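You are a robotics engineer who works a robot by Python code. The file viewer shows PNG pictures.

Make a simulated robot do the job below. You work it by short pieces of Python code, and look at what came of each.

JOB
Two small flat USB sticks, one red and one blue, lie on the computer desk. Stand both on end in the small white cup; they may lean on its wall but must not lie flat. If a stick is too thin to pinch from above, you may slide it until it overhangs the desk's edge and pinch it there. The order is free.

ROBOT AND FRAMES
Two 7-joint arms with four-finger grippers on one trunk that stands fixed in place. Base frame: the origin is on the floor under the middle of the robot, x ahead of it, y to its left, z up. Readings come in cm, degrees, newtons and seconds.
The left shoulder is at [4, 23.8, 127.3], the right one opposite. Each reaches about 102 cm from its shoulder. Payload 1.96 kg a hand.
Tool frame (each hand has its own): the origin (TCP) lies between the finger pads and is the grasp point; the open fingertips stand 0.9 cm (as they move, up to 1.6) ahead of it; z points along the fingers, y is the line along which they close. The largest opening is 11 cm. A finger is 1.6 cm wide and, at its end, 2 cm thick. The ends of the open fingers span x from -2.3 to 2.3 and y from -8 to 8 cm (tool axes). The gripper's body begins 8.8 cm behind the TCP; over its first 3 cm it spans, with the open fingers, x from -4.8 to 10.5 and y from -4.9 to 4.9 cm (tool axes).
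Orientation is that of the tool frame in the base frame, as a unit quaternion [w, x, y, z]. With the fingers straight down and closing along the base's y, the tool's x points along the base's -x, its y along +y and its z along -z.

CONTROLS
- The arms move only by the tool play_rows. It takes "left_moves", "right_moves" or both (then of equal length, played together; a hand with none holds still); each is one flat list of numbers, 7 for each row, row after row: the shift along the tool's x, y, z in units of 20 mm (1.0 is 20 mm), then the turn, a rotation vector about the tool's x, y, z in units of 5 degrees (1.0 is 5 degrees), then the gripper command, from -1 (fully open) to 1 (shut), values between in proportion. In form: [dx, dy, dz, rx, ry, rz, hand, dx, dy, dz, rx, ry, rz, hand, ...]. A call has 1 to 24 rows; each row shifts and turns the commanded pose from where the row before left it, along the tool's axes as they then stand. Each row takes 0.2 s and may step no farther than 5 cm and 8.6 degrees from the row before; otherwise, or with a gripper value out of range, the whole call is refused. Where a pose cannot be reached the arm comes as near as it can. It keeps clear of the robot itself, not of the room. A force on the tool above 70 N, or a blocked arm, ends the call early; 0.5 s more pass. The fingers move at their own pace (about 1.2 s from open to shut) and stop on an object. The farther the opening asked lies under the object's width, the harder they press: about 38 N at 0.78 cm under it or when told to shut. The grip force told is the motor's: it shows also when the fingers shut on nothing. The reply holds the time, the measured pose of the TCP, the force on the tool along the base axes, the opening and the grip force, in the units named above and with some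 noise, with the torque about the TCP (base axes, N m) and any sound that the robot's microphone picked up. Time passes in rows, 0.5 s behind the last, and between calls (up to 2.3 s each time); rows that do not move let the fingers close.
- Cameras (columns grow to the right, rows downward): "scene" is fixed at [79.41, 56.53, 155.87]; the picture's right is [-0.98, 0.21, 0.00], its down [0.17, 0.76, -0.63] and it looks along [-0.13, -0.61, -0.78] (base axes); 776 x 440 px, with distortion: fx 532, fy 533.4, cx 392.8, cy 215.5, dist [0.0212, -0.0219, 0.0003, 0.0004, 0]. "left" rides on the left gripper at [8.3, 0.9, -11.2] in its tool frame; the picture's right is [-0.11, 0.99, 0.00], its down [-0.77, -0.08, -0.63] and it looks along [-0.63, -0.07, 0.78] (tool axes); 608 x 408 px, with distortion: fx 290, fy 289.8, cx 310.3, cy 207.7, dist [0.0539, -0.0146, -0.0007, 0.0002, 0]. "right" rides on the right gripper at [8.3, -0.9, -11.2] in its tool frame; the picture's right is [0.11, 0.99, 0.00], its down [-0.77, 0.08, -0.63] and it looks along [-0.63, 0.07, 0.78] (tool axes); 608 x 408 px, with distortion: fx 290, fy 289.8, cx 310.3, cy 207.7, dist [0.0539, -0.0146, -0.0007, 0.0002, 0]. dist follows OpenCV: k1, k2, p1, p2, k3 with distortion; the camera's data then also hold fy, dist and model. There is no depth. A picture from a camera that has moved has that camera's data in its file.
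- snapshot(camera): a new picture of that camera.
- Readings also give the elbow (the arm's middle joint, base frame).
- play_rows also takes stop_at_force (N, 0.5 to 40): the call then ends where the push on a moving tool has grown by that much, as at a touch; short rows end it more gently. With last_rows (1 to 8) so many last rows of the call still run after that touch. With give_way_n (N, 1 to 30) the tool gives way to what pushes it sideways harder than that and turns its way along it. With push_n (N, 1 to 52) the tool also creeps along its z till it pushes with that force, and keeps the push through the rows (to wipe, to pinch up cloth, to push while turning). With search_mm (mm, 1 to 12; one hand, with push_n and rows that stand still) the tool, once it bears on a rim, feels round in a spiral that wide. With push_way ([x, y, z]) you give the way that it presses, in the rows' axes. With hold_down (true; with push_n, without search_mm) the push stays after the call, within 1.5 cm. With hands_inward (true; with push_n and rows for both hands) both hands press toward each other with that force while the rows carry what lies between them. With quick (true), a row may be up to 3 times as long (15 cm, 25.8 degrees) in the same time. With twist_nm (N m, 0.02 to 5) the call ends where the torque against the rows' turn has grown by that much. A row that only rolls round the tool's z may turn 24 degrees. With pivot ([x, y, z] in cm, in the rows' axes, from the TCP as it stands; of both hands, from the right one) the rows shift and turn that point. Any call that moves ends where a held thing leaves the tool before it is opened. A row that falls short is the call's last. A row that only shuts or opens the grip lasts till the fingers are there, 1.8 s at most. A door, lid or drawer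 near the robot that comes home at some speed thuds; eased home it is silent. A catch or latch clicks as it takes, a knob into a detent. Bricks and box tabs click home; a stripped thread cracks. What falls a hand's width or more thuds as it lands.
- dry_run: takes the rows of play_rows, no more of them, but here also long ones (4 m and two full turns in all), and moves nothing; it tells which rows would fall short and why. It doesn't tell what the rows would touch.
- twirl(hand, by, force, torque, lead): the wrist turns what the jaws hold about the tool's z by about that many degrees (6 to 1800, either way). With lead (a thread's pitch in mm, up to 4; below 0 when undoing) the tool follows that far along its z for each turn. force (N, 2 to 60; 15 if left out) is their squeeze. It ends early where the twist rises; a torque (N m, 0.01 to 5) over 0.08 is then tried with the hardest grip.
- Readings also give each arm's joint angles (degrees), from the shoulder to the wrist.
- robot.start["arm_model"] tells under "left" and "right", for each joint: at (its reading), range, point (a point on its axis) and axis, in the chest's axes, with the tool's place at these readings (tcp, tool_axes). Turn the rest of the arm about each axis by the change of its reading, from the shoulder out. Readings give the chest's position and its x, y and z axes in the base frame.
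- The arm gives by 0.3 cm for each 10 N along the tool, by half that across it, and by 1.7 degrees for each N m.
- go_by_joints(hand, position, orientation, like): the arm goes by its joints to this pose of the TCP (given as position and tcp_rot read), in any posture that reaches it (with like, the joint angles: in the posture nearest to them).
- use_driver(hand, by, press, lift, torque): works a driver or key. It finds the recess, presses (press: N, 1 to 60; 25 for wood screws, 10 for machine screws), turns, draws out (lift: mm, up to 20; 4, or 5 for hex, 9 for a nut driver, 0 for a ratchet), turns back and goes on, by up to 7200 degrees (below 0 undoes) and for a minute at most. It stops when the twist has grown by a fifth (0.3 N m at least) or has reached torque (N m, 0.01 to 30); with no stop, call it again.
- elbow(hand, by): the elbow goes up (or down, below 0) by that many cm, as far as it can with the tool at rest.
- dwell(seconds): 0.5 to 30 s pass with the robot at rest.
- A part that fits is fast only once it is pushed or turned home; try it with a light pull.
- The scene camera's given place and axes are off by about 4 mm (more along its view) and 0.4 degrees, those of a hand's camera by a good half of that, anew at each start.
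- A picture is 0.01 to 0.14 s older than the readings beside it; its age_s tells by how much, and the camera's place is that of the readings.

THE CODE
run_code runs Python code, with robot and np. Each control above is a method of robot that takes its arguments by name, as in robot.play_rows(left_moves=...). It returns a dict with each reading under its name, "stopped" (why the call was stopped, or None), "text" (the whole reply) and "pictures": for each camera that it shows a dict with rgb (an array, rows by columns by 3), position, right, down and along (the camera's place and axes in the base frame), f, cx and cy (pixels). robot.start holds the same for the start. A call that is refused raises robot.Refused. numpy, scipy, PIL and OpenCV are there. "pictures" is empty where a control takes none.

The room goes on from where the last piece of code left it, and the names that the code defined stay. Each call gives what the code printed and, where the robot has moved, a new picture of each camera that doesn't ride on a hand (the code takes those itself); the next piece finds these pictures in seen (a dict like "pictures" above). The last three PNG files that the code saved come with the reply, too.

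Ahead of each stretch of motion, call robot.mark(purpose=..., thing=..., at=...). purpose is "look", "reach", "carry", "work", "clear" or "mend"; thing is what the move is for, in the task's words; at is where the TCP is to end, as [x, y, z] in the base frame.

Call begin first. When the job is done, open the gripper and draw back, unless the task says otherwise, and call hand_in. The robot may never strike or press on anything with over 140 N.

Request:
begin()

```text
The code runs in /workdir/runs/start0.
clock: 0.0
left_position: [52.42, 31.13, 98.14]
left_tcp_rot: [0.0, -0.099, 0.995, 0.0]
left_wrist_force: [0.4, -0.4, -0.3]
left_ft_torque: [0.01, -0.02, 0.01]
left_width: 11.01
left_grasp_force: 0.0
left_joint angles: [63.3, 52.9, -63.6, 113.5, 120.9, -124.7, 110.8]
left_elbow: [30.6, 57.38, 115.9]
right_position: [57.31, -16.45, 106.2]
right_tcp_rot: [0.0, -0.097, 0.995, -0.001]
right_wrist_force: [-0.2, -0.7, 0.5]
right_ft_torque: [0.0, -0.01, -0.01]
right_width: 11.01
right_grasp_force: 0.1
right_joint angles: [95.0, 36.0, -94.7, 104.7, 126.9, -105.7, 90.6]
right_elbow: [41.31, -47.12, 130.53]
chest position: [0.05, 0.02, 127.29]
chest axes: [[1.0, 0.0, 0.0], [0.0, 1.0, 0.0], [0.0, 0.0, 1.0]]
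at 0 s; pictures: scene
```

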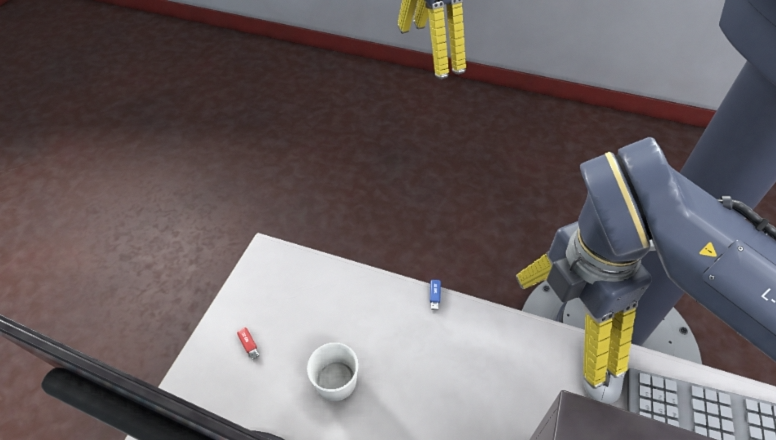

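```python
from PIL import Image
print(robot.start.keys())
print(robot.start['arm_model'])
pics={}
for c in ['scene','left','right']:
    r=robot.snapshot(camera=c)
    p=r['pictures'][c]; pics[c]=p
    print(c,{k:v for k,v in p.items() if k!='rgb'})
    im=Image.fromarray(p['rgb']); im.resize((im.width*2,im.height*2),Image.LANCZOS).save(f'{c}0.png')
print(r['text'])
```

```text
dict_keys(['stopped', 'text', 'clock', 'left_position', 'left_tcp_rot', 'left_wrist_force', 'left_ft_torque', 'left_width', 'left_grasp_force', 'left_joint angles', 'left_elbow', 'right_position', 'right_tcp_rot', 'right_wrist_force', 'right_ft_torque', 'right_width', 'right_grasp_force', 'right_joint angles', 'right_elbow', 'chest position', 'chest axes', 'pictures', 'arm_model'])
{'left': {'at': [63.29, 52.94, -63.61, 113.52, 120.87, -124.73, 110.76], 'range': [[-66.0, 170.0], [-23.0, 147.0], [-147.0, 147.0], [2.0, 144.0], [-164.0, 164.0], [-164.0, 164.0], [-172.0, 172.0]], 'point': [[4.0, 16.11, 0.0], [4.0, 23.83, 0.0], [11.15, 34.43, -3.6], [30.6, 57.36, -11.73], [39.42, 50.13, -10.5], [52.36, 31.13, -6.36], [52.36, 31.13, -11.86]], 'axis': [[0.0, -1.0, 0.0], [0.4494, 0.0, 0.8933], [-0.5383, -0.798, 0.2708], [-0.0857, -0.2678, -0.9596], [-0.5539, 0.8134, -0.1775], [-0.8545, 0.1421, 0.4997], [-0.0005, 0.0003, 1.0]], 'slides': [False, False, False, False, False, False, False], 'tcp': [52.37, 31.12, -29.14], 'tool_axes': [[-0.9806, -0.1963, -0.0005], [-0.1963, 0.9806, -0.0004], [0.0005, -0.0003, -1.0]]}, 'right': {'at': [95.01, 36.05, -94.7, 104.71, 126.87, -105.67, 90.59], 'range': [[-66.0, 170.0], [-23.0, 147.0], [-147.0, 147.0], [2.0, 144.0], [-164.0, 164.0], [-164.0, 164.0], [-172.0, 172.0]], 'point': [[4.0, -16.11, 0.0], [4.0, -23.83, 0.0], [14.69, -31.64, 0.94], [41.6, -47.21, 3.02], [48.71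, -38.2, 2.7], [57.29, -16.51, 1.6], [57.3, -16.51, -3.9]], 'axis': [[0.0, -1.0, 0.0], [0.0873, 0.0, -0.9962], [0.8054, -0.5884, 0.0706], [-0.039, 0.0662, 0.997], [0.3674, 0.9289, -0.0473], [0.8477, 0.1777, -0.4998], [0.0005, 0.0001, -1.0]], 'slides': [False, False, False, False, False, False, False], 'tcp': [57.3, -16.5, -21.19], 'tool_axes': [[-0.9808, -0.195, -0.0005], [-0.195, 0.9808, 0.0001], [0.0005, 0.0001, -1.0]]}}
scene {'position': array([ 79.41,  56.53, 155.87]), 'right': array([-0.9772,  0.2125,  0.    ]), 'down': array([ 0.1655,  0.7609, -0.6274]), 'along': array([-0.1333, -0.6131, -0.7787]), 'f': 532.0, 'cx': 392.8, 'cy': 215.5, 'fy': 533.4, 'dist': array([ 0.0212, -0.0219,  0.0003,  0.0004,  0.    ]), 'model': 'radial', 'age_s': 0.112}
left {'position': array([ 44.06,  30.3 , 109.23]), 'right': array([-0.0909,  0.9959, -0.0016]), 'down': array([0.7735, 0.0716, 0.6297]), 'along': array([ 0.6272,  0.056 , -0.7768]), 'f': 290.0, 'cx': 310.3, 'cy': 207.7, 'fy': 289.8, 'dist': array([ 0.0539, -0.0146, -0.0007,  0.0002,  0.    ]), 'model': 'radial', 'age_s': 0.021}
right {'position': array([ 49.34, -18.98, 117.2 ]), 'right': array([-0.2988,  0.9543, -0.    ]), 'down': array([0.7414, 0.2322, 0.6296]), 'along': array([ 0.6009,  0.1881, -0.7769]), 'f': 290.0, 'cx': 310.3, 'cy': 207.7, 'fy': 289.8, 'dist': array([ 0.0539, -0.0146, -0.0007,  0.0002,  0.    ]), 'model': 'radial', 'age_s': 0.047}
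taken
at 0 s; pictures: scene0.png, left0.png, right0.png
```

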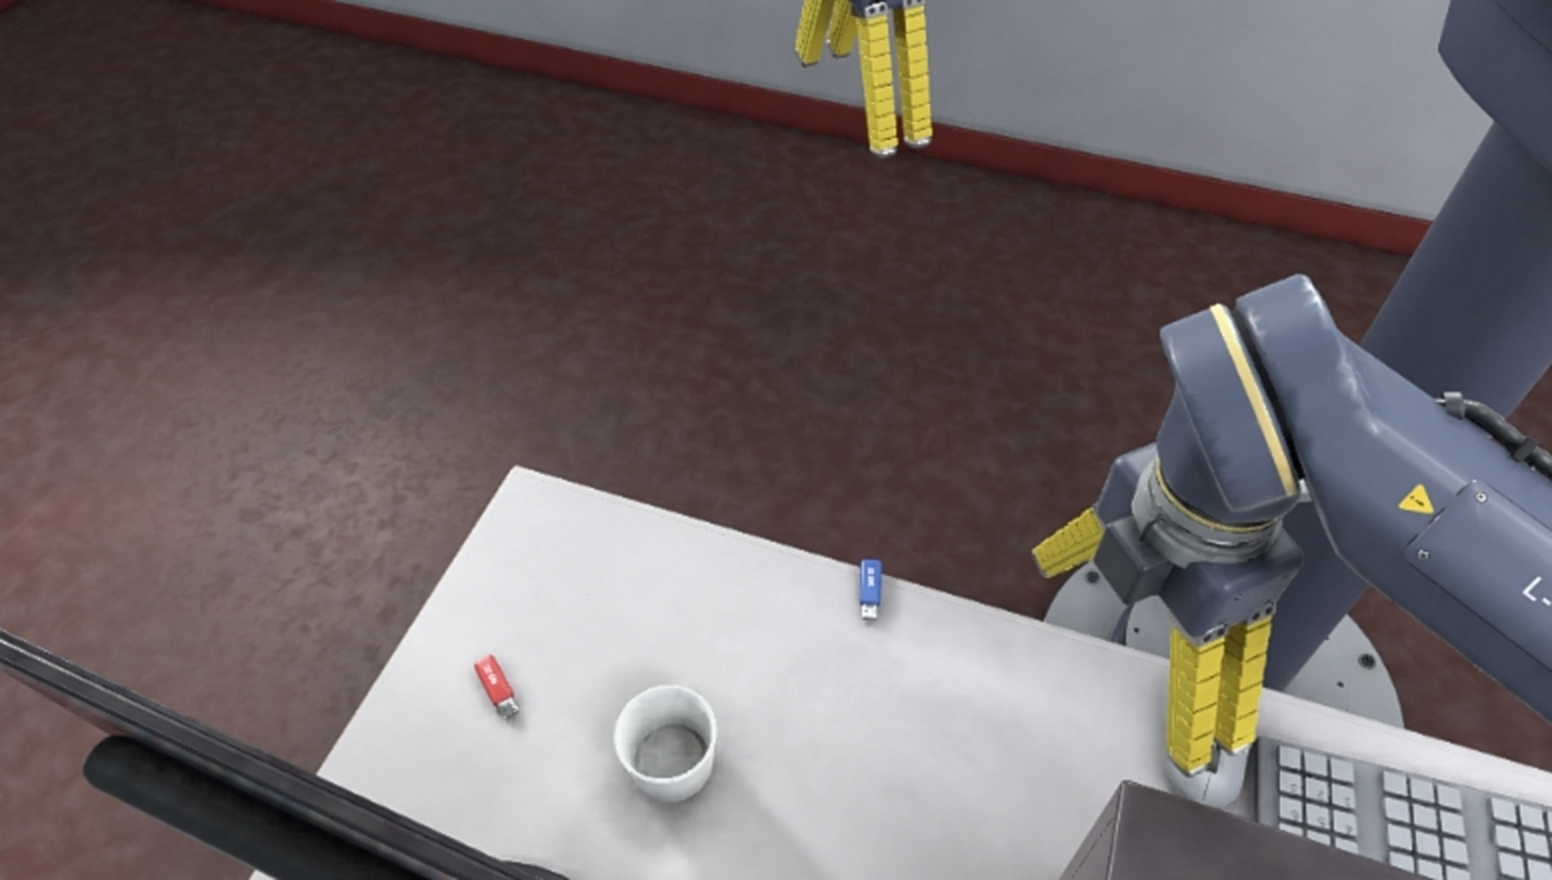

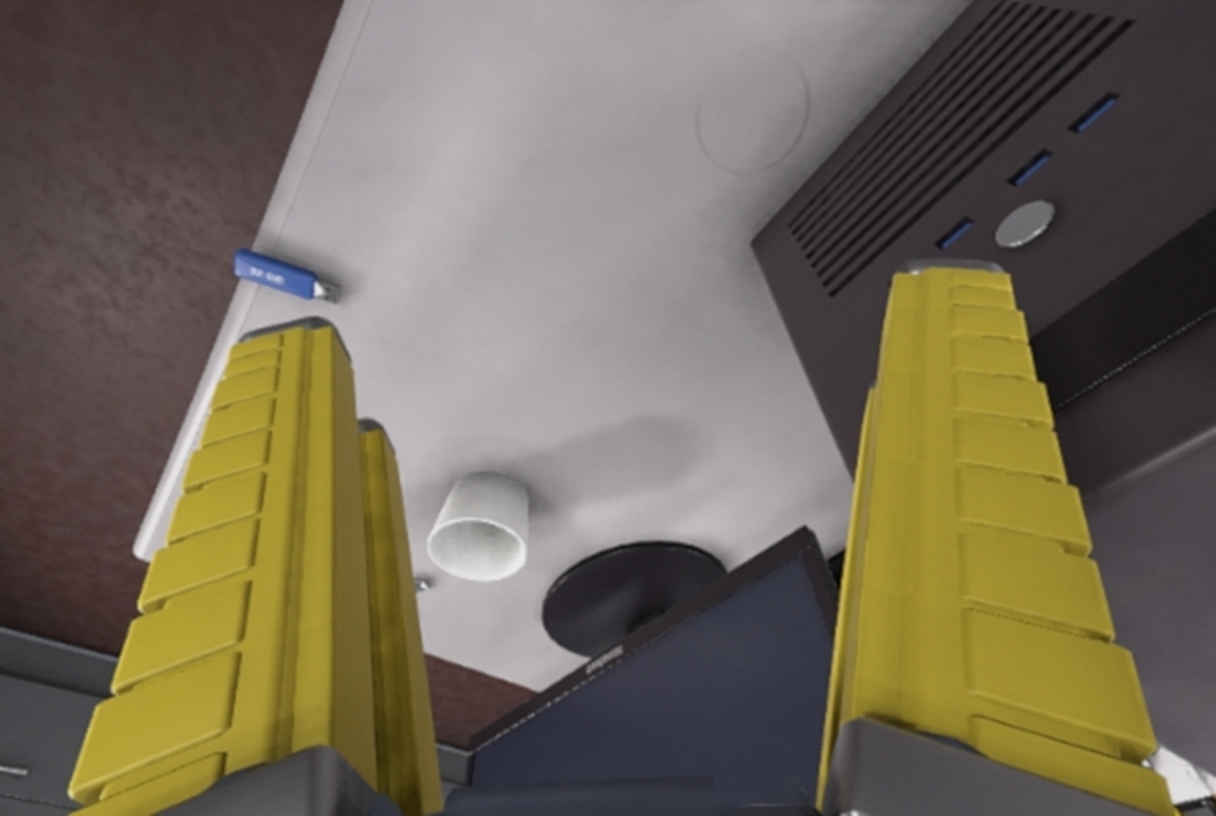

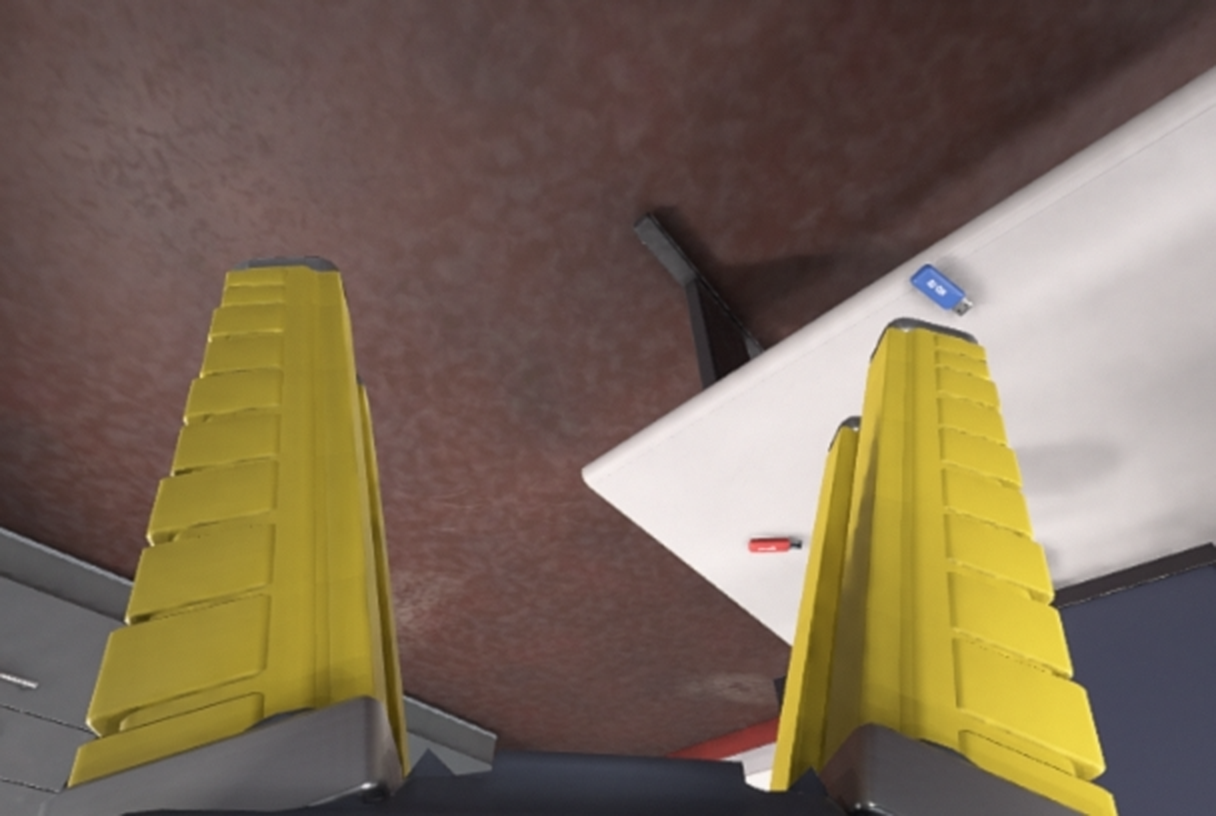

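```python
import cv2
from PIL import ImageDraw
from scipy.spatial.transform import Rotation as Rot
def K(p): return np.array([[p['f'],0,p['cx']],[0,p.get('fy',p['f']),p['cy']],[0,0,1.]])
def ray(p,u,v):
    x=cv2.undistortPoints(np.array([[[u,v]]],float),K(p),np.array(p['dist'],float))[0,0]
    d=x[0]*p['right']+x[1]*p['down']+p['along']
    return np.array(p['position'],float),d/np.linalg.norm(d)
def onz(p,u,v,z):
    o,d=ray(p,u,v); return o+d*(z-o[2])/d[2]
def proj(p,X):
    X=np.atleast_2d(np.array(X,float))-p['position']
    C=np.stack([X@p['right'],X@p['down'],X@p['along']],1)
    return cv2.projectPoints(C,np.zeros(3),np.zeros(3),K(p),np.array(p['dist'],float))[0][:,0]
def tri(obs):
    A=np.zeros((3,3));b=np.zeros(3);rs=[]
    for p,u,v in obs:
        o,d=ray(p,u,v);M=np.eye(3)-np.outer(d,d);A+=M;b+=M@o;rs.append((o,M))
    X=np.linalg.solve(A,b)
    return X,[round(float(np.linalg.norm(M@(X-o))),2) for o,M in rs]
def crop(p,u,v,h=30,s=10,hv=None):
    hv=hv or h
    im=Image.fromarray(p['rgb']).crop((u-h,v-hv,u+h,v+hv)).resize((2*h*s,2*hv*s),Image.BICUBIC)
    d=ImageDraw.Draw(im)
    st=10 if h<=60 else 20
    for x in range((u-h)//st*st+st,u+h,st):
        X=(x-(u-h)+.5)*s; d.line([X,0,X,8],fill=(0,255,0)); d.text((X+2,8),str(x),fill=(0,160,0))
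    for y in range((v-hv)//st*st+st,v+hv,st):
        Y=(y-(v-hv)+.5)*s; d.line([0,Y,8,Y],fill=(0,255,0)); d.text((10,Y-4),str(y),fill=(0,160,0))
    return im
def sheet(ims,name,cols=3):
    w=max(i.width for i in ims);h=max(i.height for i in ims);rows=(len(ims)+cols-1)//cols
    S=Image.new('RGB',(w*cols,h*rows))
    for k,i in enumerate(ims): S.paste(i,(k%cols*w,k//cols*h))
    S.save(name)
S,L,R=pics['scene'],pics['left'],pics['right']
sheet([crop(S,435,295,25,10),crop(L,143,137,30,8),crop(R,470,145,25,10),crop(S,248,343,25,10),crop(R,387,272,25,10),crop(L,212,292,25,10)],'a.png')
sheet([crop(S,333,371,40,8),crop(L,239,263,40,8),crop(S,258,240,20,12),crop(R,298,238,20,12),crop(L,72,272,20,12)],'b.png')
print(tri([(S,435,292),(L,134,137),(R,468,143)]))
print(tri([(S,246,338),(R,384,272.5)]))
print(tri([(S,258,233),(R,291,236),(L,67,276)]))
```

```text
(array([62.05241154, 10.67774015, 75.34835308]), [0.6, 0.58, 0.05])
(array([94.76782064, 12.84968548, 75.09146365]), [0.18, 0.18])
(array([91.70181331, -9.82253301, 74.11010271]), [0.53, 0.49, 0.76])
at 0 s; pictures: a.png, b.png
```

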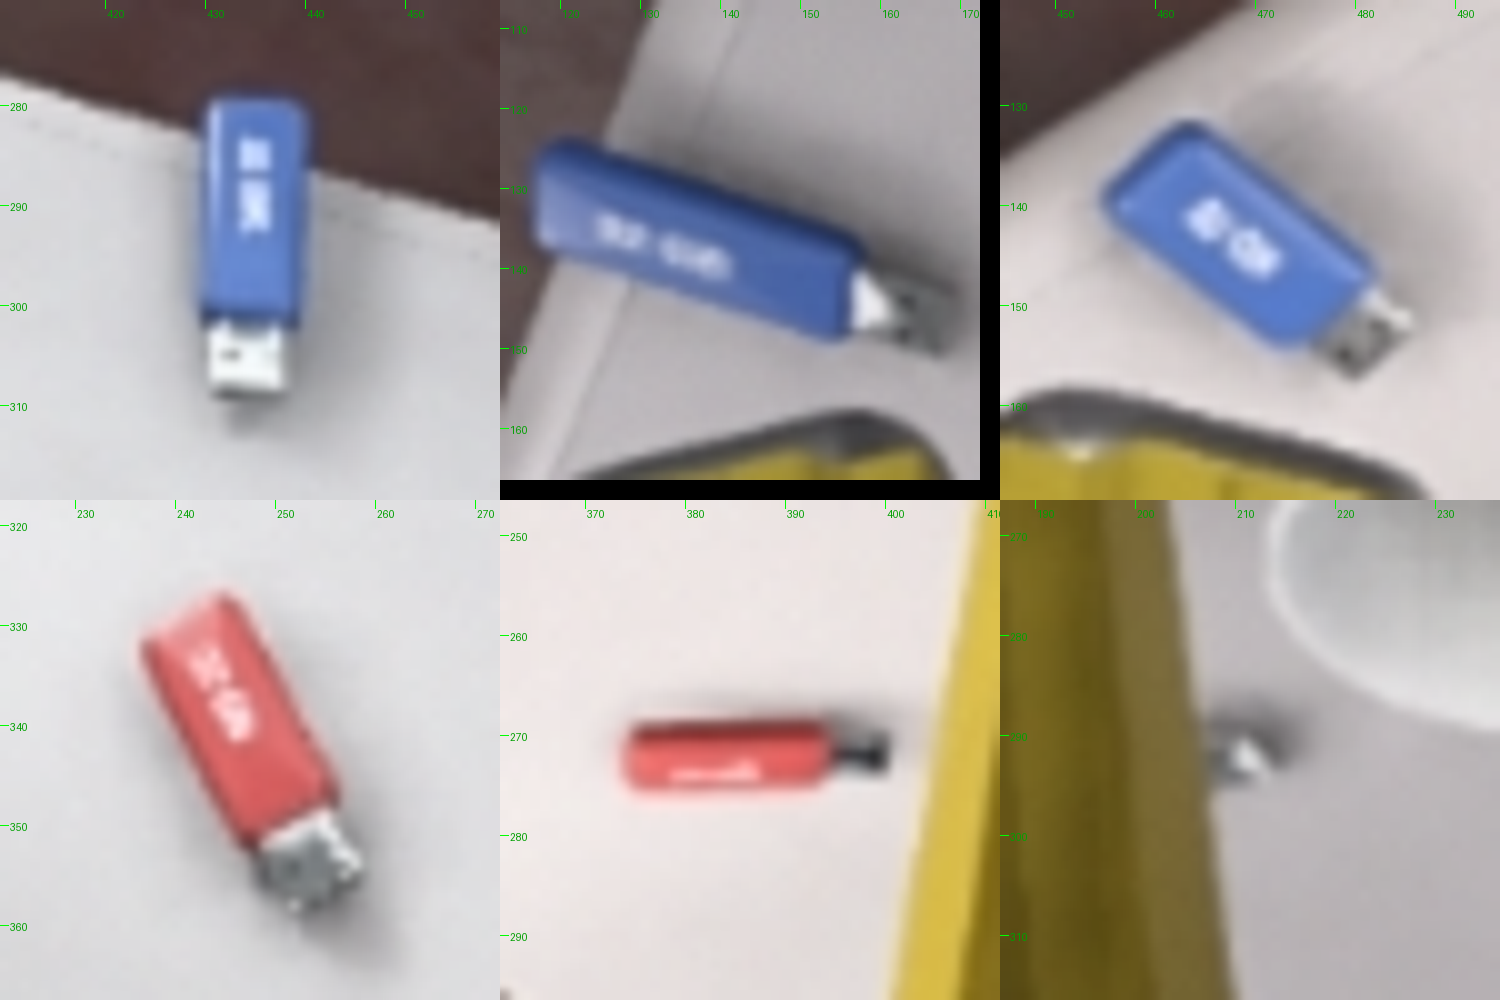

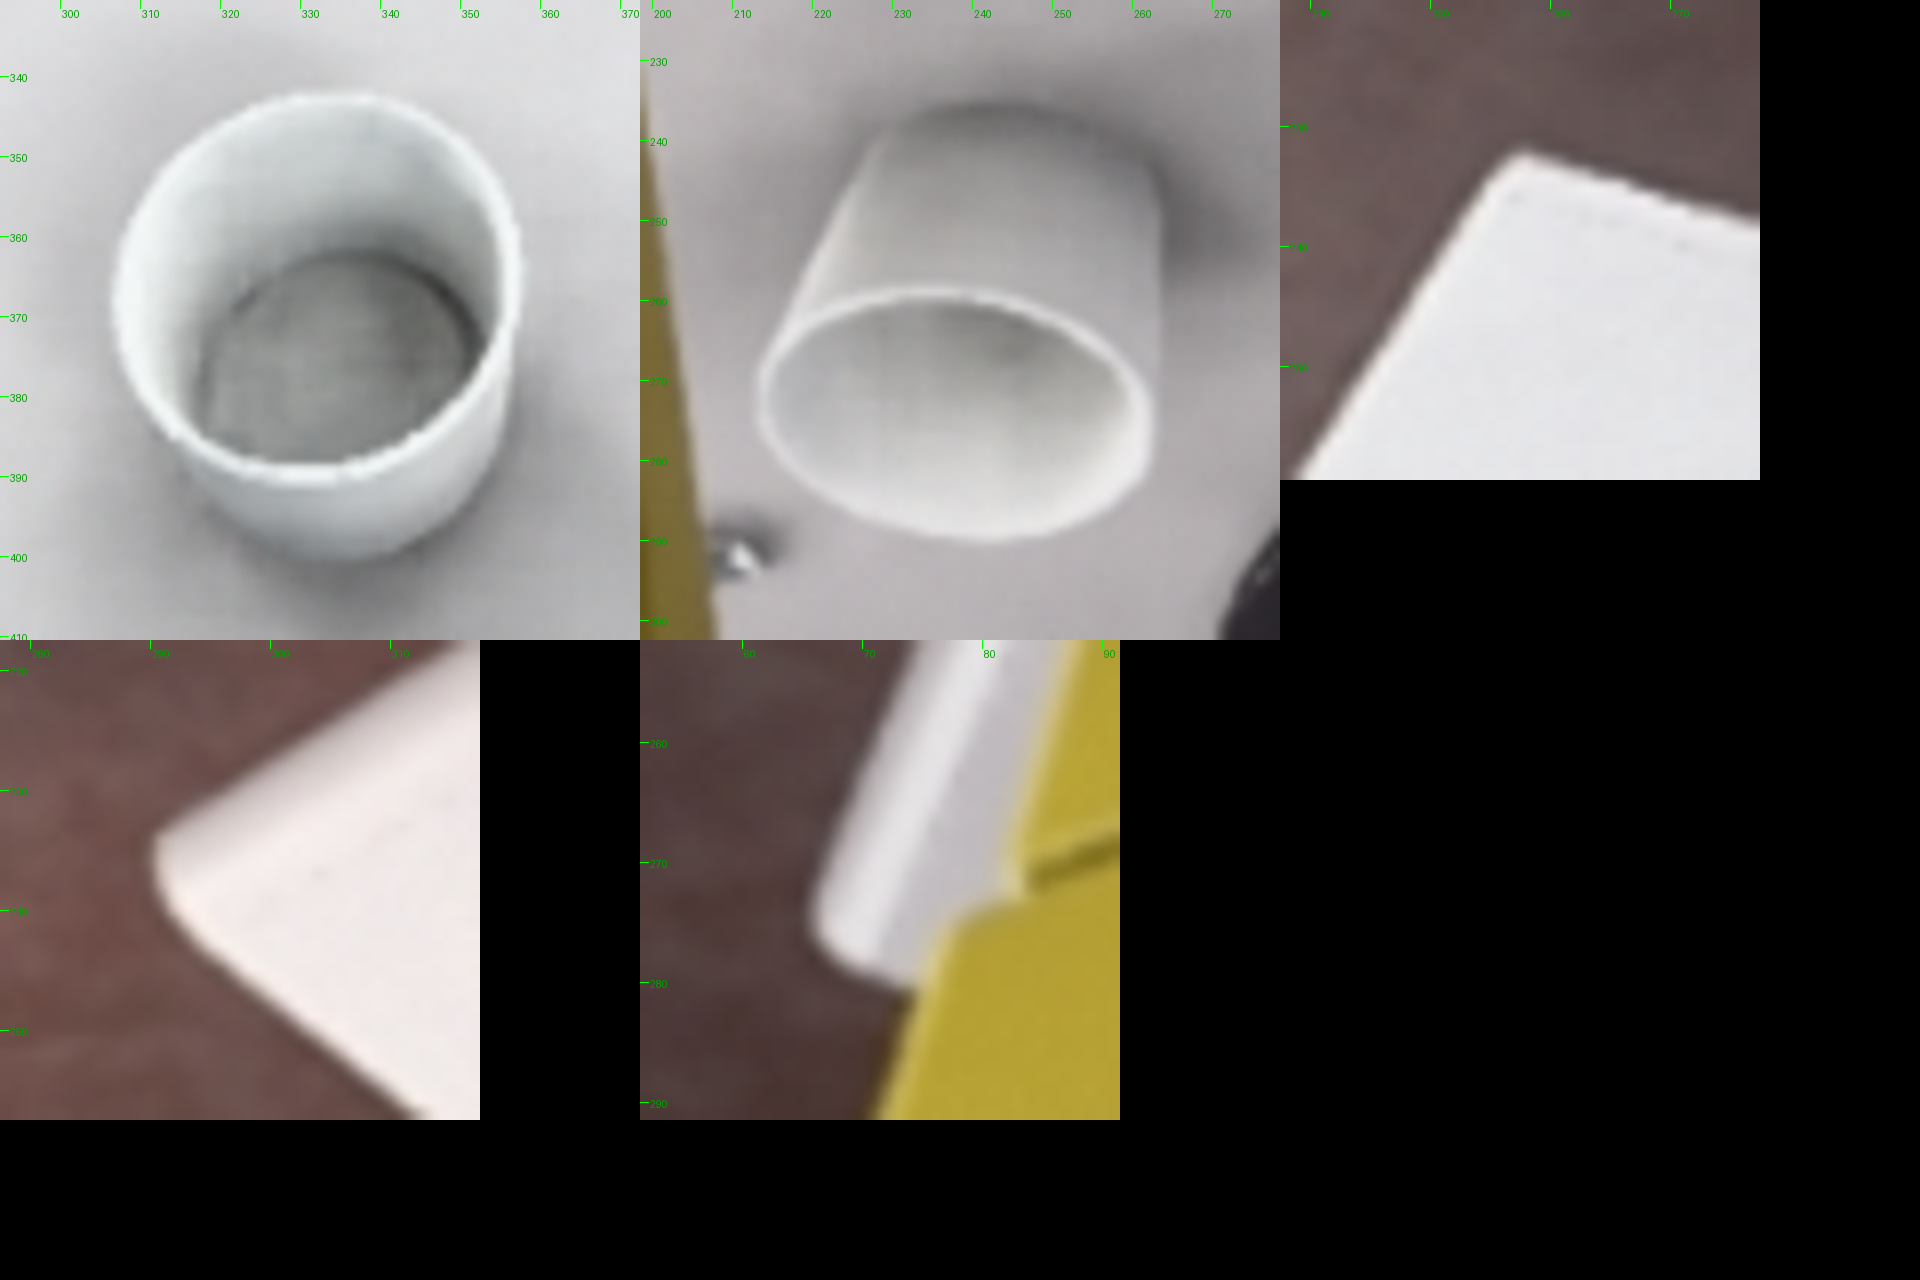

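```python
np.set_printoptions(precision=2,suppress=True)
print('blue label',tri([(S,435,288),(L,133,137.3),(R,467.6,143.3)]))
print('red label',tri([(S,244.6,336.7),(R,383,273.7)]))
for nm,p,pts in [('blueS',S,[(429.8,279),(440.2,279),(439.5,301),(429.3,301),(430.5,308.5),(438,308.5)]),
  ('blueR',R,[(454,139),(463,131.5),(482.5,147),(473.5,155),(480,157.5),(486,151.5)]),
  ('blueL',L,[(117,136),(120,126),(157,139),(154.5,149.5),(168,151),(170,143)]),
  ('redS',S,[(236,332),(245.5,326.3),(256.7,347),(247.5,353),(252,359),(259,355)]),
  ('redR',R,[(374,275),(375,270.5),(394,270.5),(394,275),(400,273.5),(400,271)])]:
    print(nm); print(np.array([onz(p,u,v,75.2) for u,v in pts]))
from scipy.optimize import least_squares
rimS=[(334,342.7),(356.5,363),(331,389.7),(307.5,367),(314,351.5),(350,348),(349.5,380),(314.5,383.7)]
rimL=[(236,259),(261,275),(241,289),(214,272),(221,262.5),(252,263.5),(256,284.5),(223,283.5)]
def res(x):
    return [np.linalg.norm(onz(p,u,v,x[2])[:2]-x[:2])-x[3] for p,pts in[(S,rimS),(L,rimL)] for u,v in pts]
s=least_squares(res,[80,20,82,4]);print('rim',s.x,np.array(res(s.x)))
for z in [74.3,74.8]:
  print('bottom S',[onz(S,u,v,z) for u,v in [(336,400.5),(356,380),(337,361.5),(317.5,380)]])
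  print('bottom L',[onz(L,u,v,z) for u,v in [(243,235),(263,246),(228,240)]])
print('desk edge',[onz(S,u,v,74.3) for u,v in [(258,232.5),(400,274),(520,309),(700,363),(776,384),(160,386),(126,438)]])
print('case corner L',onz(L,376,122,74.3), onz(L,427,240,74.3), onz(L,488,0,74.3))
print('mon base',[onz(L,u,v,75.5) for u,v in [(271,305),(320,271),(363,285),(295,328),(285,283)]])
print('monitor bottom corner L rays',ray(L,404,263),ray(L,236,376))
```

```text
blue label (array([61.98, 10.42, 75.69]), [0.33, 0.29, 0.07])
red label (array([94.96, 12.67, 75.31]), [0.2, 0.2])
blueS
[[62.25  8.53 75.2 ]
 [60.44  8.92 75.2 ]
 [61.75 13.17 75.2 ]
 [63.47 12.79 75.2 ]
 [63.63 14.24 75.2 ]
 [62.38 14.51 75.2 ]]
blueR
[[62.16  8.29 75.2 ]
 [60.73  8.83 75.2 ]
 [62.07 13.3  75.2 ]
 [63.66 12.88 75.2 ]
 [63.75 14.15 75.2 ]
 [62.57 14.34 75.2 ]]
blueL
[[62.38  7.91 75.2 ]
 [61.01  8.69 75.2 ]
 [62.29 12.64 75.2 ]
 [63.81 11.97 75.2 ]
 [63.86 13.62 75.2 ]
 [62.68 14.11 75.2 ]]
redS
[[96.17 11.6  75.2 ]
 [94.59 10.89 75.2 ]
 [92.97 15.01 75.2 ]
 [94.47 15.73 75.2 ]
 [93.82 16.92 75.2 ]
 [92.69 16.47 75.2 ]]
redR
[[96.37 10.97 75.2 ]
 [94.84 10.51 75.2 ]
 [93.54 14.54 75.2 ]
 [94.98 15.28 75.2 ]
 [94.08 16.31 75.2 ]
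 [93.29 15.89 75.2 ]]
rim [81.39 22.76 80.68  3.6 ] [-0.37  0.12  0.4  -0.08 -0.31 -0.05  0.21  0.21  0.   -0.41  0.14  0.35
  0.13 -0.25 -0.28  0.19]
bottom S [array([81.71, 26.01, 74.3 ]), array([78.16, 23.49, 74.3 ]), array([80.64, 19.83, 74.3 ]), array([84.08, 22.2 , 74.3 ])]
bottom L [array([79.17, 22.13, 74.3 ]), array([81.54, 25.43, 74.3 ]), array([80.59, 19.55, 74.3 ])]
bottom S [array([81.7, 26.2, 74.8]), array([78.17, 23.69, 74.8 ]), array([80.63, 20.06, 74.8 ]), array([84.05, 22.41, 74.8 ])]
bottom L [array([78.66, 22.25, 74.8 ]), array([81. , 25.5, 74.8]), array([80.06, 19.7 , 74.8 ])]
desk edge [array([91.6 , -9.11, 74.3 ]), array([67.05,  5.83, 74.3 ]), array([48.42, 17.11, 74.3 ]), array([23.77, 32.35, 74.3 ]), array([14.11, 37.97, 74.3 ]), array([108.2 ,  17.88,  74.3 ]), array([112.63,  24.86,  74.3 ])]
case corner L [57.85 39.7  74.3 ] [77.45 53.06 74.3 ] [45.17 47.45 74.3 ]
mon base [array([97.51, 27.07, 75.5 ]), array([85.87, 35.83, 75.5 ]), array([89.19, 44.4 , 75.5 ]), array([106.03,  32.47,  75.5 ]), array([89.98, 29.64, 75.5 ])]
monitor bottom corner L rays (array([ 44.06,  30.3 , 109.23]), array([ 0.7 ,  0.36, -0.62])) (array([ 44.06,  30.3 , 109.23]), array([ 0.93, -0.13, -0.35]))
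at 0 s; pictures: none, as the robot has not moved
```

```python
def q2R(q): return Rot.from_quat([q[1],q[2],q[3],q[0]])
def R2q(r):
    q=r.as_quat(); return [q[3],q[0],q[1],q[2]]
state=robot.start
def pose(h,st=None):
    st=st or state
    return np.array(st[h+'_position'],float),q2R(st[h+'_tcp_rot'])
def row(p0,R0,p1,R1,g):
    return list(R0.inv().apply(np.array(p1)-p0)/2)+list(np.degrees((R0.inv()*R1).as_rotvec())/5)+[g]
def frame(z,y):
    z=np.array(z,float);z/=np.linalg.norm(z);y=np.array(y,float);y-=z*(y@z);y/=np.linalg.norm(y)
    return Rot.from_matrix(np.stack([np.cross(y,z),y,z],1))
p0,R0=pose('left')
for tgt,z in [([94.5,13.7,76],[0,0,-1]),([94.5,13.7,76],[.7,-.08,-.7]),([94.5,13.7,76],[.86,-.1,-.5]),([81.3,22.7,82],[0,0,-1]),([81.3,22.7,82],[.5,0,-.86])]:
    r=robot.dry_run(left_moves=row(p0,R0,tgt,frame(z,[0,1,0]),-1))
    print(tgt,z,r['text'],'\n')
p0,R0=pose('right')
for tgt,z in [([94.5,13.7,76],[.82,.33,-.47])]:
    r=robot.dry_run(right_moves=row(p0,R0,tgt,frame(z,[0,1,0]),-1))
    print(tgt,z,r['text'],'\n')
print([m for m in dir(robot) if not m.startswith('_')])
```

```text
[94.5, 13.7, 76] [0, 0, -1] left hand would fall short: row 1 (row 1: the arm is stretched; short by 17.4 cm and 4.0 degrees; no clear posture reaches the last pose from here) 

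[94.5, 13.7, 76] [0.7, -0.08, -0.7] left hand would fall short: row 1 (row 1: the arm is stretched; short by 4.5 cm and 4.0 degrees; no clear posture reaches the last pose from here) 

[94.5, 13.7, 76] [0.86, -0.1, -0.5] left hand would fall short: row 1 (row 1: the arm is stretched; short by 2.9 cm and 3.0 degrees; no clear posture reaches the last pose from here) 

[81.3, 22.7, 82] [0, 0, -1] left hand would fall short: row 1 (row 1: the arm is stretched; short by 1.6 cm and 1.0 degrees; no clear posture reaches the last pose from here; it does with the tool turned by [0.0, -30.0, 0.0] degrees about the base axes) 

[81.3, 22.7, 82] [0.5, 0, -0.86] every row is in reach 

[94.5, 13.7, 76] [0.82, 0.33, -0.47] right hand would fall short: row 1 (row 1: the arm is stretched; short by 9.9 cm and 10.0 degrees; no clear posture reaches the last pose from here) 

['Refused', 'start']
at 0 s; pictures: scene
```

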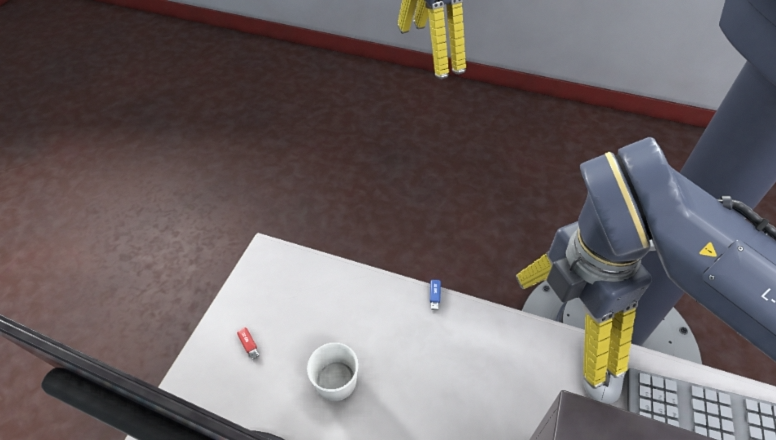

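```python
print(r.keys())
AM=robot.start['arm_model']; CH=np.array([0.05,0.02,127.29])
def fk(q,h='left',full=False):
    m=AM[h]; Rr=np.eye(3); t=np.zeros(3); P=[];A=[];T=[]
    for i in range(7):
        a=np.array(m['axis'][i]);a=a/np.linalg.norm(a);p=np.array(m['point'][i])
        P.append(Rr@p+t+CH);A.append(Rr@a)
        Ri=Rot.from_rotvec(a*np.radians(q[i]-m['at'][i])).as_matrix()
        t=t+Rr@(p-Ri@p);Rr=Rr@Ri;T.append((Rr.copy(),t.copy()))
    pos=Rr@np.array(m['tcp'])+t+CH; ax=Rr@np.array(m['tool_axes']).T
    if full: return pos,ax,np.array(P),np.array(A),T
    return pos,ax
q0=np.array(AM['left']['at'])
pos,ax,P,A,T=fk(q0,full=True)
print(pos,ax,q2R(state['left_tcp_rot']).as_matrix())
o,d=ray(S,562,391)
for z in [100,105,108,110,112,115]: print(z,onz(S,562,391,z),onz(S,680,430,z),onz(S,0,316,z),onz(S,250,435,z))
print('L red plug',onz(L,211,292,75.2))
for z in [80,82,84,86]: print(z,onz(L,404,263,z),onz(L,236,376,z))
im=Image.fromarray(S['rgb']).resize((1552,880),Image.LANCZOS);d=ImageDraw.Draw(im)
def dl(d,p,X,c,s=2):
    u=(proj(p,X)+.5)*s; d.line([tuple(x) for x in u],fill=c,width=2)
dl(d,S,[P[3],P[4],P[5],P[6],pos],(255,0,0))
dl(d,S,[P[5],P[5]+A[5]*5],(0,255,0));dl(d,S,[P[5]+A[5]*5,P[5]+A[5]*10],(0,255,255))
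dl(d,S,[[57.85,39.7,74.3],[57.85,39.7,115]],(255,0,255))
im.save('a.png')
print(P,A)
```

```text
dict_keys(['stopped', 'text', 'right hand would fall short', 'pictures'])
[52.42 31.14 98.15] [[-0.98 -0.2   0.  ]
 [-0.2   0.98 -0.  ]
 [-0.   -0.   -1.  ]] [[-0.98 -0.2   0.  ]
 [-0.2   0.98  0.  ]
 [-0.    0.   -1.  ]]
100 [ 57.35  39.7  100.  ] [ 47.31  45.95 100.  ] [117.82  17.46 100.  ] [ 89.98  37.22 100.  ]
105 [ 59.33  41.21 105.  ] [ 50.18  46.9  105.  ] [114.39  20.96 105.  ] [ 89.03  38.94 105.  ]
108 [ 60.51  42.11 108.  ] [ 51.91  47.46 108.  ] [112.32  23.06 108.  ] [ 88.46  39.98 108.  ]
110 [ 61.3   42.71 110.  ] [ 53.06  47.84 110.  ] [110.95  24.45 110.  ] [ 88.09  40.67 110.  ]
112 [ 62.09  43.32 112.  ] [ 54.2   48.22 112.  ] [109.57  25.85 112.  ] [ 87.71  41.36 112.  ]
115 [ 63.28  44.22 115.  ] [ 55.93  48.79 115.  ] [107.51  27.95 115.  ] [ 87.14  42.4  115.  ]
L red plug [94.47 15.36 75.2 ]
80 [77.14 47.59 80.  ] [120.59  19.51  80.  ]
82 [74.88 46.4  82.  ] [115.35  20.25  82.  ]
84 [72.62 45.22 84.  ] [110.11  20.99  84.  ]
86 [70.35 44.04 86.  ] [104.88  21.73  86.  ]
[[  4.05  16.13 127.29]
 [  4.05  23.85 127.29]
 [ 11.2   34.45 123.69]
 [ 30.65  57.38 115.56]
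 [ 39.47  50.15 116.79]
 [ 52.41  31.15 120.93]
 [ 52.41  31.15 115.43]] [[ 0.   -1.    0.  ]
 [ 0.45  0.    0.89]
 [-0.54 -0.8   0.27]
 [-0.09 -0.27 -0.96]
 [-0.55  0.81 -0.18]
 [-0.85  0.14  0.5 ]
 [-0.    0.    1.  ]]
at 0 s; pictures: a.png
```

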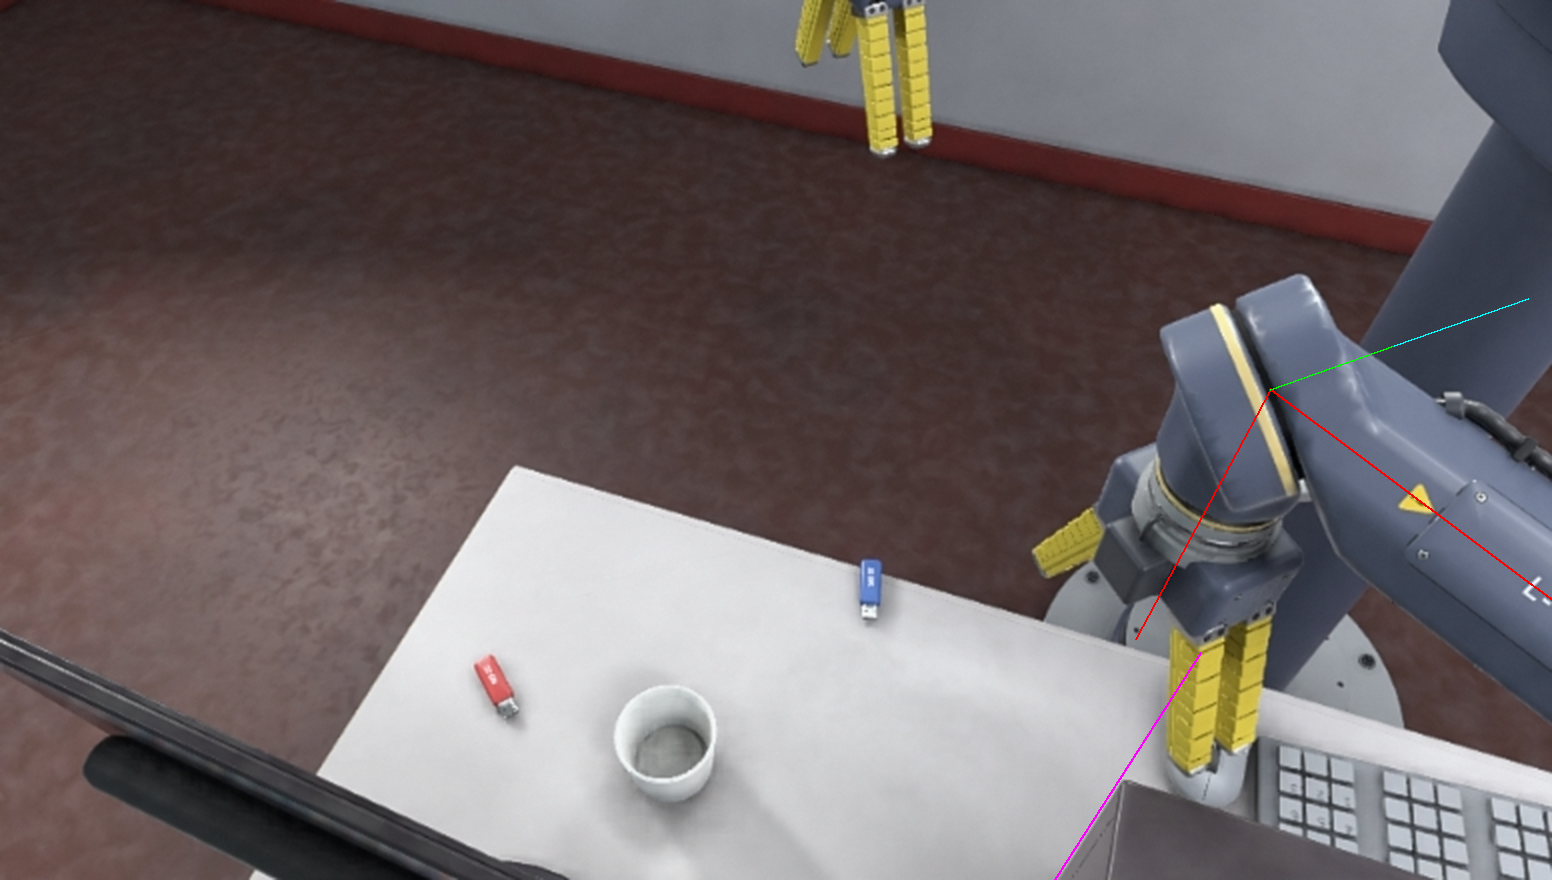

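```python
from scipy.spatial.transform import Slerp
def tool(az,slope,roll=0):
    """z points at azimuth az, slope degrees below level; roll 0: camera below/behind, 180: camera on top"""
    a,s=np.radians([az,slope])
    z=[np.cos(a)*np.cos(s),np.sin(a)*np.cos(s),-np.sin(s)];y=[-np.sin(a),np.cos(a),0]
    return frame(z,y)*Rot.from_euler('z',roll,degrees=True)
RNG=np.array(AM['left']['range'])
def ik(p,Rt,q,w=0.004):
    q=np.array(q,float)
    def f(x):
        pos,ax=fk(x)
        return np.r_[pos-p,np.degrees((Rot.from_matrix(ax)*Rt.inv()).as_rotvec())*.4,w*(x-q)]
    s=least_squares(f,np.clip(q,RNG[:,0]+.01,RNG[:,1]-.01),bounds=(RNG[:,0],RNG[:,1]))
    return s.x,np.linalg.norm(s.fun[:6])
def seg(p0,R0,p1,R1,n):
    sl=Slerp([0,1],Rot.concatenate([R0,R1]))
    return [(np.array(p0)+(np.array(p1)-p0)*t,sl(t)) for t in np.arange(1,n+1)/n]
def sim(path,q,every=3):
    for i,(p,Rt) in enumerate(path):
        q,e=ik(p,Rt,q)
        if i%every==every-1 or i==len(path)-1 or e>.1:
            P=fk(q,full=True)[2]; print(i,p,np.round(q),'err %.2f'%e,'elb',np.round(P[3]),'wr',np.round(P[5]))
    return q
print(max((np.linalg.norm(fk(np.r_[q0[:3],a,q0[4:]],full=True)[2][5]-P[1]),a) for a in np.arange(2,20,.5)))
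p0,R0=pose('left')
Rb=tool(73,30); cb=np.array([61.72,9.75,74.6]); pb=cb-Rb.apply([2.3,0,1.5]); print(pb)
q=sim(seg(p0,R0,pb,Rb,15),q0)
qb=q
Rr=tool(0,35,180); pr=np.array([91.5,14,80])
print()
q=sim(seg(pb+[0,0,6],Rb,[75,10,84],tool(30,40,90),9)+seg(np.array([75,10,84]),tool(30,40,90),pr,Rr,9),qb)
print()
q=sim(seg(pb+[0,0,6],Rb,[75,10,84],tool(30,40,-90),9)+seg(np.array([75,10,84]),tool(30,40,-90),pr,Rr,9),qb)
print(robot.dry_run(left_moves=row(p0,R0,pb,Rb,-1))['text'])
```

```text
(np.float64(78.87934561580428), np.float64(10.0))
[61.68  9.61 77.34]
2 [54.27 26.83 93.98] [  63.   45.  -71.  116.  106. -128.  132.] err 0.00 elb [ 34.  53. 113.] wr [ 51.  23. 116.]
5 [56.12 22.52 89.82] [  64.   36.  -81.  112.   98. -135.  155.] err 0.00 elb [ 38.  47. 111.] wr [ 50.  15. 110.]
8 [57.97 18.22 85.66] [ 100.    4. -147.  101.   96.  -80.  172.] err 0.11 elb [ 48.  25. 133.] wr [ 51.   6. 104.]
9 [58.59 16.78 84.27] [  98.    1. -147.   95.  101.  -83.  172.] err 1.27 elb [ 48.  23. 130.] wr [ 53.   4. 102.]
10 [59.21 15.35 82.89] [  95.   -3. -147.   87.  106.  -86.  172.] err 2.35 elb [ 48.  20. 128.] wr [ 54.   1. 100.]
11 [59.83 13.91 81.5 ] [  91.   -6. -147.   79.  111.  -91.  172.] err 3.36 elb [ 48.  17. 125.] wr [56. -2. 97.]
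12 [60.44 12.48 80.11] [  86.   -9. -147.   69.  115.  -96.  172.] err 4.26 elb [ 47.  15. 122.] wr [58. -4. 95.]
13 [61.06 11.04 78.73] [  80.  -13. -147.   55.  118. -103.  172.] err 4.94 elb [ 46.  12. 117.] wr [60. -7. 92.]
14 [61.68  9.61 77.34] [  61.  -23. -147.   17.  115. -117.  172.] err 4.41 elb [ 38.   5. 105.] wr [ 61. -12.  86.]

0 [63.16  9.65 83.41] [  84.  -15. -147.   60.  118. -110.  172.] err 3.12 elb [ 46.  11. 120.] wr [59. -9. 95.]
2 [66.12  9.74 83.56] [  84.  -12. -146.   69.  104. -110.  159.] err 0.00 elb [ 46.  13. 120.] wr [55. -7. 94.]
5 [70.56  9.87 83.78] [  87.   -7. -145.   75.   84.  -97.  117.] err 0.00 elb [ 48.  17. 122.] wr [56. -3. 95.]
8 [75. 10. 84.] [  90.   -2. -144.   75.   73.  -75.   67.] err 0.00 elb [ 48.  21. 125.] wr [60.  1. 99.]
11 [80.5  11.33 82.67] [  86.   -1. -147.   66.   59.  -66.   32.] err 0.00 elb [ 48.  21. 122.] wr [63.  4. 95.]
14 [86.   12.67 81.33] [  82.    1. -147.   55.   43.  -49.   -7.] err 0.00 elb [ 48.  23. 118.] wr [67.  9. 93.]
17 [91.5 14.  80. ] [  75.    0. -147.   32.   42.  -21.  -62.] err 0.01 elb [ 46.  22. 113.] wr [73. 14. 93.]

0 [63.16  9.65 83.41] [  67.  -23. -147.   17.  122. -118.  172.] err 7.03 elb [ 40.   5. 109.] wr [ 65. -12.  92.]
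2 [66.12  9.74 83.56] [  37.   -7.  -42.   71.   23. -141.  172.] err 0.00 elb [32. 17. 94.] wr [58. -6. 98.]
5 [70.56  9.87 83.78] [  35.   -6.  -35.   74.    9. -118.  172.] err 0.00 elb [31. 17. 93.] wr [59. -2. 99.]
8 [75. 10. 84.] [ 32.  -9. -24.  75.  -8. -92. 172.] err 0.00 elb [29. 16. 92.] wr [60.  1. 99.]
11 [80.5  11.33 82.67] [ 35. -16.  -2.  66. -15. -71. 172.] err 0.00 elb [31. 12. 94.] wr [65.  6. 98.]
14 [86.   12.67 81.33] [ 42. -20.  19.  54. -20. -50. 172.] err 0.00 elb [34. 10. 98.] wr [69. 10. 96.]
17 [91.5 14.  80. ] [ 53. -17.  42.  32. -25. -25. 172.] err 0.00 elb [ 40.  13. 104.] wr [73. 14. 93.]
left hand would fall short: row 1 (row 1: joint 7 at its end (1 is at the shoulder); short by 13.3 cm and 36.0 degrees; another posture of the arm reaches the last pose)
at 0 s; pictures: scene
```

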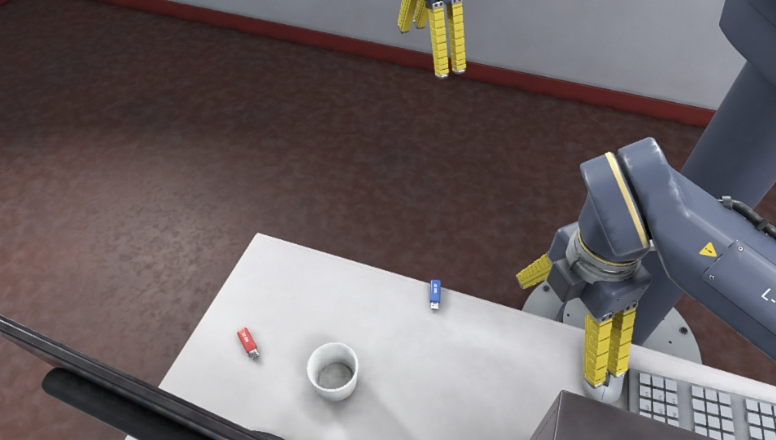

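```python
def ik_sw(p,Rt,sw,br):
    """posture with elbow swivel sw (0 = out to the left, 90 = up), wrist branch br"""
    Sh=np.array([4.05,23.85,127.29]); W=np.array(p)-Rt.apply([0,0,22.78])
    u=(W-Sh)/np.linalg.norm(W-Sh); l=np.cross([0,0,1],u); l/=np.linalg.norm(l); up=np.cross(u,l)
    def f(x):
        pos,ax,P,A,T=fk(x,full=True); e=P[3]-Sh
        a=np.degrees(np.arctan2(e@up,e@l))
        return np.r_[pos-p,np.degrees((Rot.from_matrix(ax)*Rt.inv()).as_rotvec())*.4,((a-sw+180)%360-180)*.2]
    best=None
    for q5 in (-120,0,120):
        x0=np.array([60,15,-60-sw,60,q5,60*br,0.])
        s=least_squares(f,x0)
        x=(s.x+180)%360-180
        if s.cost<1e-3 and np.sign(x[5])==br and x[3]>10: return x
    return None
for nm,p,Rt in [('start',p0,R0),('pinch',pb,Rb),('rake',np.array([91.5,14,80]),Rr),('rake2',np.array([78,10,78]),tool(-10,38,180)),('cup',np.array([79,22.7,81.5]),tool(0,45,180)),('red',np.array([79,9,77.3]),tool(30,30,180)),('cup2',np.array([79,22.7,82.5]),tool(0,75,0))]:
    for br in (-1,1):
        for sw in (-40,-10,20,50):
            x=ik_sw(p,Rt,sw,br)
            print(nm,br,sw,None if x is None else (np.round(x),np.round(fk(x,full=True)[2][3])))
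```

```text
start -1 -40 None
start -1 -10 (array([  69.,   54.,  -71.,  114.,  119., -118.,  108.]), array([ 31.,  58., 118.]))
start -1 20 (array([ 105.,   52., -121.,  114.,  114.,  -81.,   94.]), array([ 33.,  57., 133.]))
start -1 50 (array([ 125.,   35., -156.,  114.,  119.,  -48.,   78.]), array([ 36.,  48., 146.]))
start 1 -40 None
start 1 -10 (array([  69.,   54.,  -71.,  113., -141.,  118., -152.]), array([ 31.,  58., 118.]))
start 1 20 (array([ 105.,   52., -121.,  113., -112.,   81., -133.]), array([ 33.,  57., 133.]))
start 1 50 (array([ 125.,   35., -156.,  114.,  -86.,   48., -127.]), array([ 36.,  48., 146.]))
pinch -1 -40 (array([  45.,   -4.,  -71.,   56.,   65., -162., -166.]), array([36., 18., 97.]))
pinch -1 -10 (array([  57.,   -3.,  -98.,   56.,   91., -154., -156.]), array([ 41.,  18., 103.]))
pinch -1 20 (array([  68.,   -7., -124.,   56.,  104., -132., -160.]), array([ 44.,  15., 110.]))
pinch -1 50 (array([  77.,  -16., -150.,   56.,  118., -110., -168.]), array([ 44.,  10., 115.]))
pinch 1 -40 (array([  45.,   -4.,  -71.,   56.,  100.,  162., -131.]), array([36., 18., 97.]))
pinch 1 -10 (array([  57.,   -3.,  -98.,   56.,  140.,  154., -107.]), array([ 41.,  18., 103.]))
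pinch 1 20 (array([  68.,   -7., -124.,   56., -173.,  132.,  -78.]), array([ 44.,  15., 110.]))
pinch 1 50 (array([  77.,  -16., -150.,   56., -133.,  110.,  -59.]), array([ 44.,  10., 115.]))
rake -1 -40 (array([  55.,    4.,  -54.,   32.,   14.,  -33., -122.]), array([ 42.,  24., 104.]))
rake -1 -10 (array([  62.,    6.,  -84.,   32.,   25.,  -31., -104.]), array([ 43.,  26., 107.]))
rake -1 20 (array([  69.,    5., -114.,   32.,   35.,  -27.,  -85.]), array([ 45.,  25., 110.]))
rake -1 50 (array([  75.,    1., -143.,   32.,   42.,  -22.,  -65.]), array([ 46.,  23., 113.]))
rake 1 -40 (array([ 55.,   4., -54.,  32., 177.,  33.,  41.]), array([ 42.,  24., 104.]))
rake 1 -10 (array([  62.,    6.,  -84.,   32., -171.,   31.,   60.]), array([ 43.,  26., 107.]))
rake 1 20 (array([  69.,    5., -114.,   32., -159.,   27.,   81.]), array([ 45.,  25., 110.]))
rake 1 50 (array([  75.,    1., -143.,   32., -149.,   22.,  104.]), array([ 46.,  23., 113.]))
rake2 -1 -40 (array([  40.,   17.,  -54.,   73.,   21.,  -54., -120.]), array([33., 34., 95.]))
rake2 -1 -10 (array([ 55.,  22., -85.,  73.,  22., -51., -93.]), array([ 39.,  38., 104.]))
rake2 -1 20 (array([  72.,   19., -117.,   73.,   22.,  -47.,  -64.]), array([ 44.,  36., 113.]))
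rake2 -1 50 (array([  84.,    9., -146.,   73.,   19.,  -44.,  -34.]), array([ 48.,  29., 120.]))
rake2 1 -40 (array([ 40.,  17., -54.,  73., 172.,  54.,  32.]), array([33., 34., 95.]))
rake2 1 -10 (array([ 55.,  22., -85.,  73., 176.,  51.,  60.]), array([ 39.,  38., 104.]))
rake2 1 20 (array([  72.,   19., -117.,   73.,  177.,   47.,   91.]), array([ 44.,  36., 113.]))
rake2 1 50 (array([  84.,    9., -146.,   73.,  176.,   43.,  123.]), array([ 48.,  29., 120.]))
cup -1 -40 (array([  41.,   24.,  -46.,   77.,   34.,  -67., -121.]), array([33., 40., 97.]))
cup -1 -10 (array([  57.,   32.,  -79.,   77.,   39.,  -59., -100.]), array([ 37.,  44., 106.]))
cup -1 20 (array([  76.,   30., -114.,   77.,   39.,  -48.,  -77.]), array([ 42.,  43., 116.]))
cup -1 50 (array([  90.,   19., -145.,   77.,   33.,  -38.,  -48.]), array([ 46.,  37., 124.]))
cup 1 -40 (array([ 41.,  24., -46.,  77., 177.,  67.,  22.]), array([33., 40., 97.]))
cup 1 -10 (array([  57.,   32.,  -79.,   77., -172.,   59.,   49.]), array([ 37.,  44., 106.]))
cup 1 20 (array([  76.,   30., -114.,   77., -166.,   48.,   78.]), array([ 42.,  43., 116.]))
cup 1 50 (array([  90.,   19., -145.,   77., -166.,   38.,  112.]), array([ 46.,  37., 124.]))
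red -1 -40 (array([ 46.,   0., -64.,  51.,   5., -85., -63.]), array([37., 21., 98.]))
red -1 -10 (array([ 57.,   3., -92.,  51.,  28., -88., -47.]), array([ 41.,  23., 103.]))
red -1 20 (array([  68.,   -0., -120.,   51.,   48.,  -84.,  -34.]), array([ 44.,  21., 109.]))
red -1 50 (array([  76.,   -8., -148.,   51.,   66.,  -74.,  -24.]), array([ 46.,  16., 114.]))
red 1 -40 (array([ 46.,   0., -64.,  51., 135.,  85.,  68.]), array([37., 21., 98.]))
red 1 -10 (array([ 57.,   3., -92.,  51., 156.,  88.,  82.]), array([ 41.,  23., 103.]))
red 1 20 (array([  68.,   -0., -120.,   51.,  179.,   84.,   98.]), array([ 44.,  21., 109.]))
red 1 50 (array([  76.,   -8., -148.,   51., -156.,   74.,  114.]), array([ 46.,  16., 114.]))
cup2 -1 -40 (array([ 56.,  18., -48.,  56.,  69., -95.,  54.]), array([ 41.,  35., 105.]))
cup2 -1 -10 (array([ 67.,  23., -79.,  56.,  86., -79.,  58.]), array([ 43.,  38., 112.]))
cup2 -1 20 (array([  81.,   22., -112.,   56.,  103.,  -61.,   56.]), array([ 46.,  37., 119.]))
cup2 -1 50 (array([  91.,   14., -143.,   56.,  126.,  -43.,   47.]), array([ 47.,  33., 125.]))
cup2 1 -40 (array([  56.,   18.,  -48.,   56., -168.,   95.,  176.]), array([ 41.,  35., 105.]))
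cup2 1 -10 (array([  67.,   23.,  -79.,   56., -139.,   79., -168.]), array([ 43.,  38., 112.]))
cup2 1 20 (array([  81.,   22., -112.,   56., -110.,   61., -157.]), array([ 46.,  37., 119.]))
cup2 1 50 (array([  91.,   14., -143.,   56.,  -76.,   43., -156.]), array([ 47.,  33., 125.]))
at 0 s; pictures: none, as the robot has not moved
```

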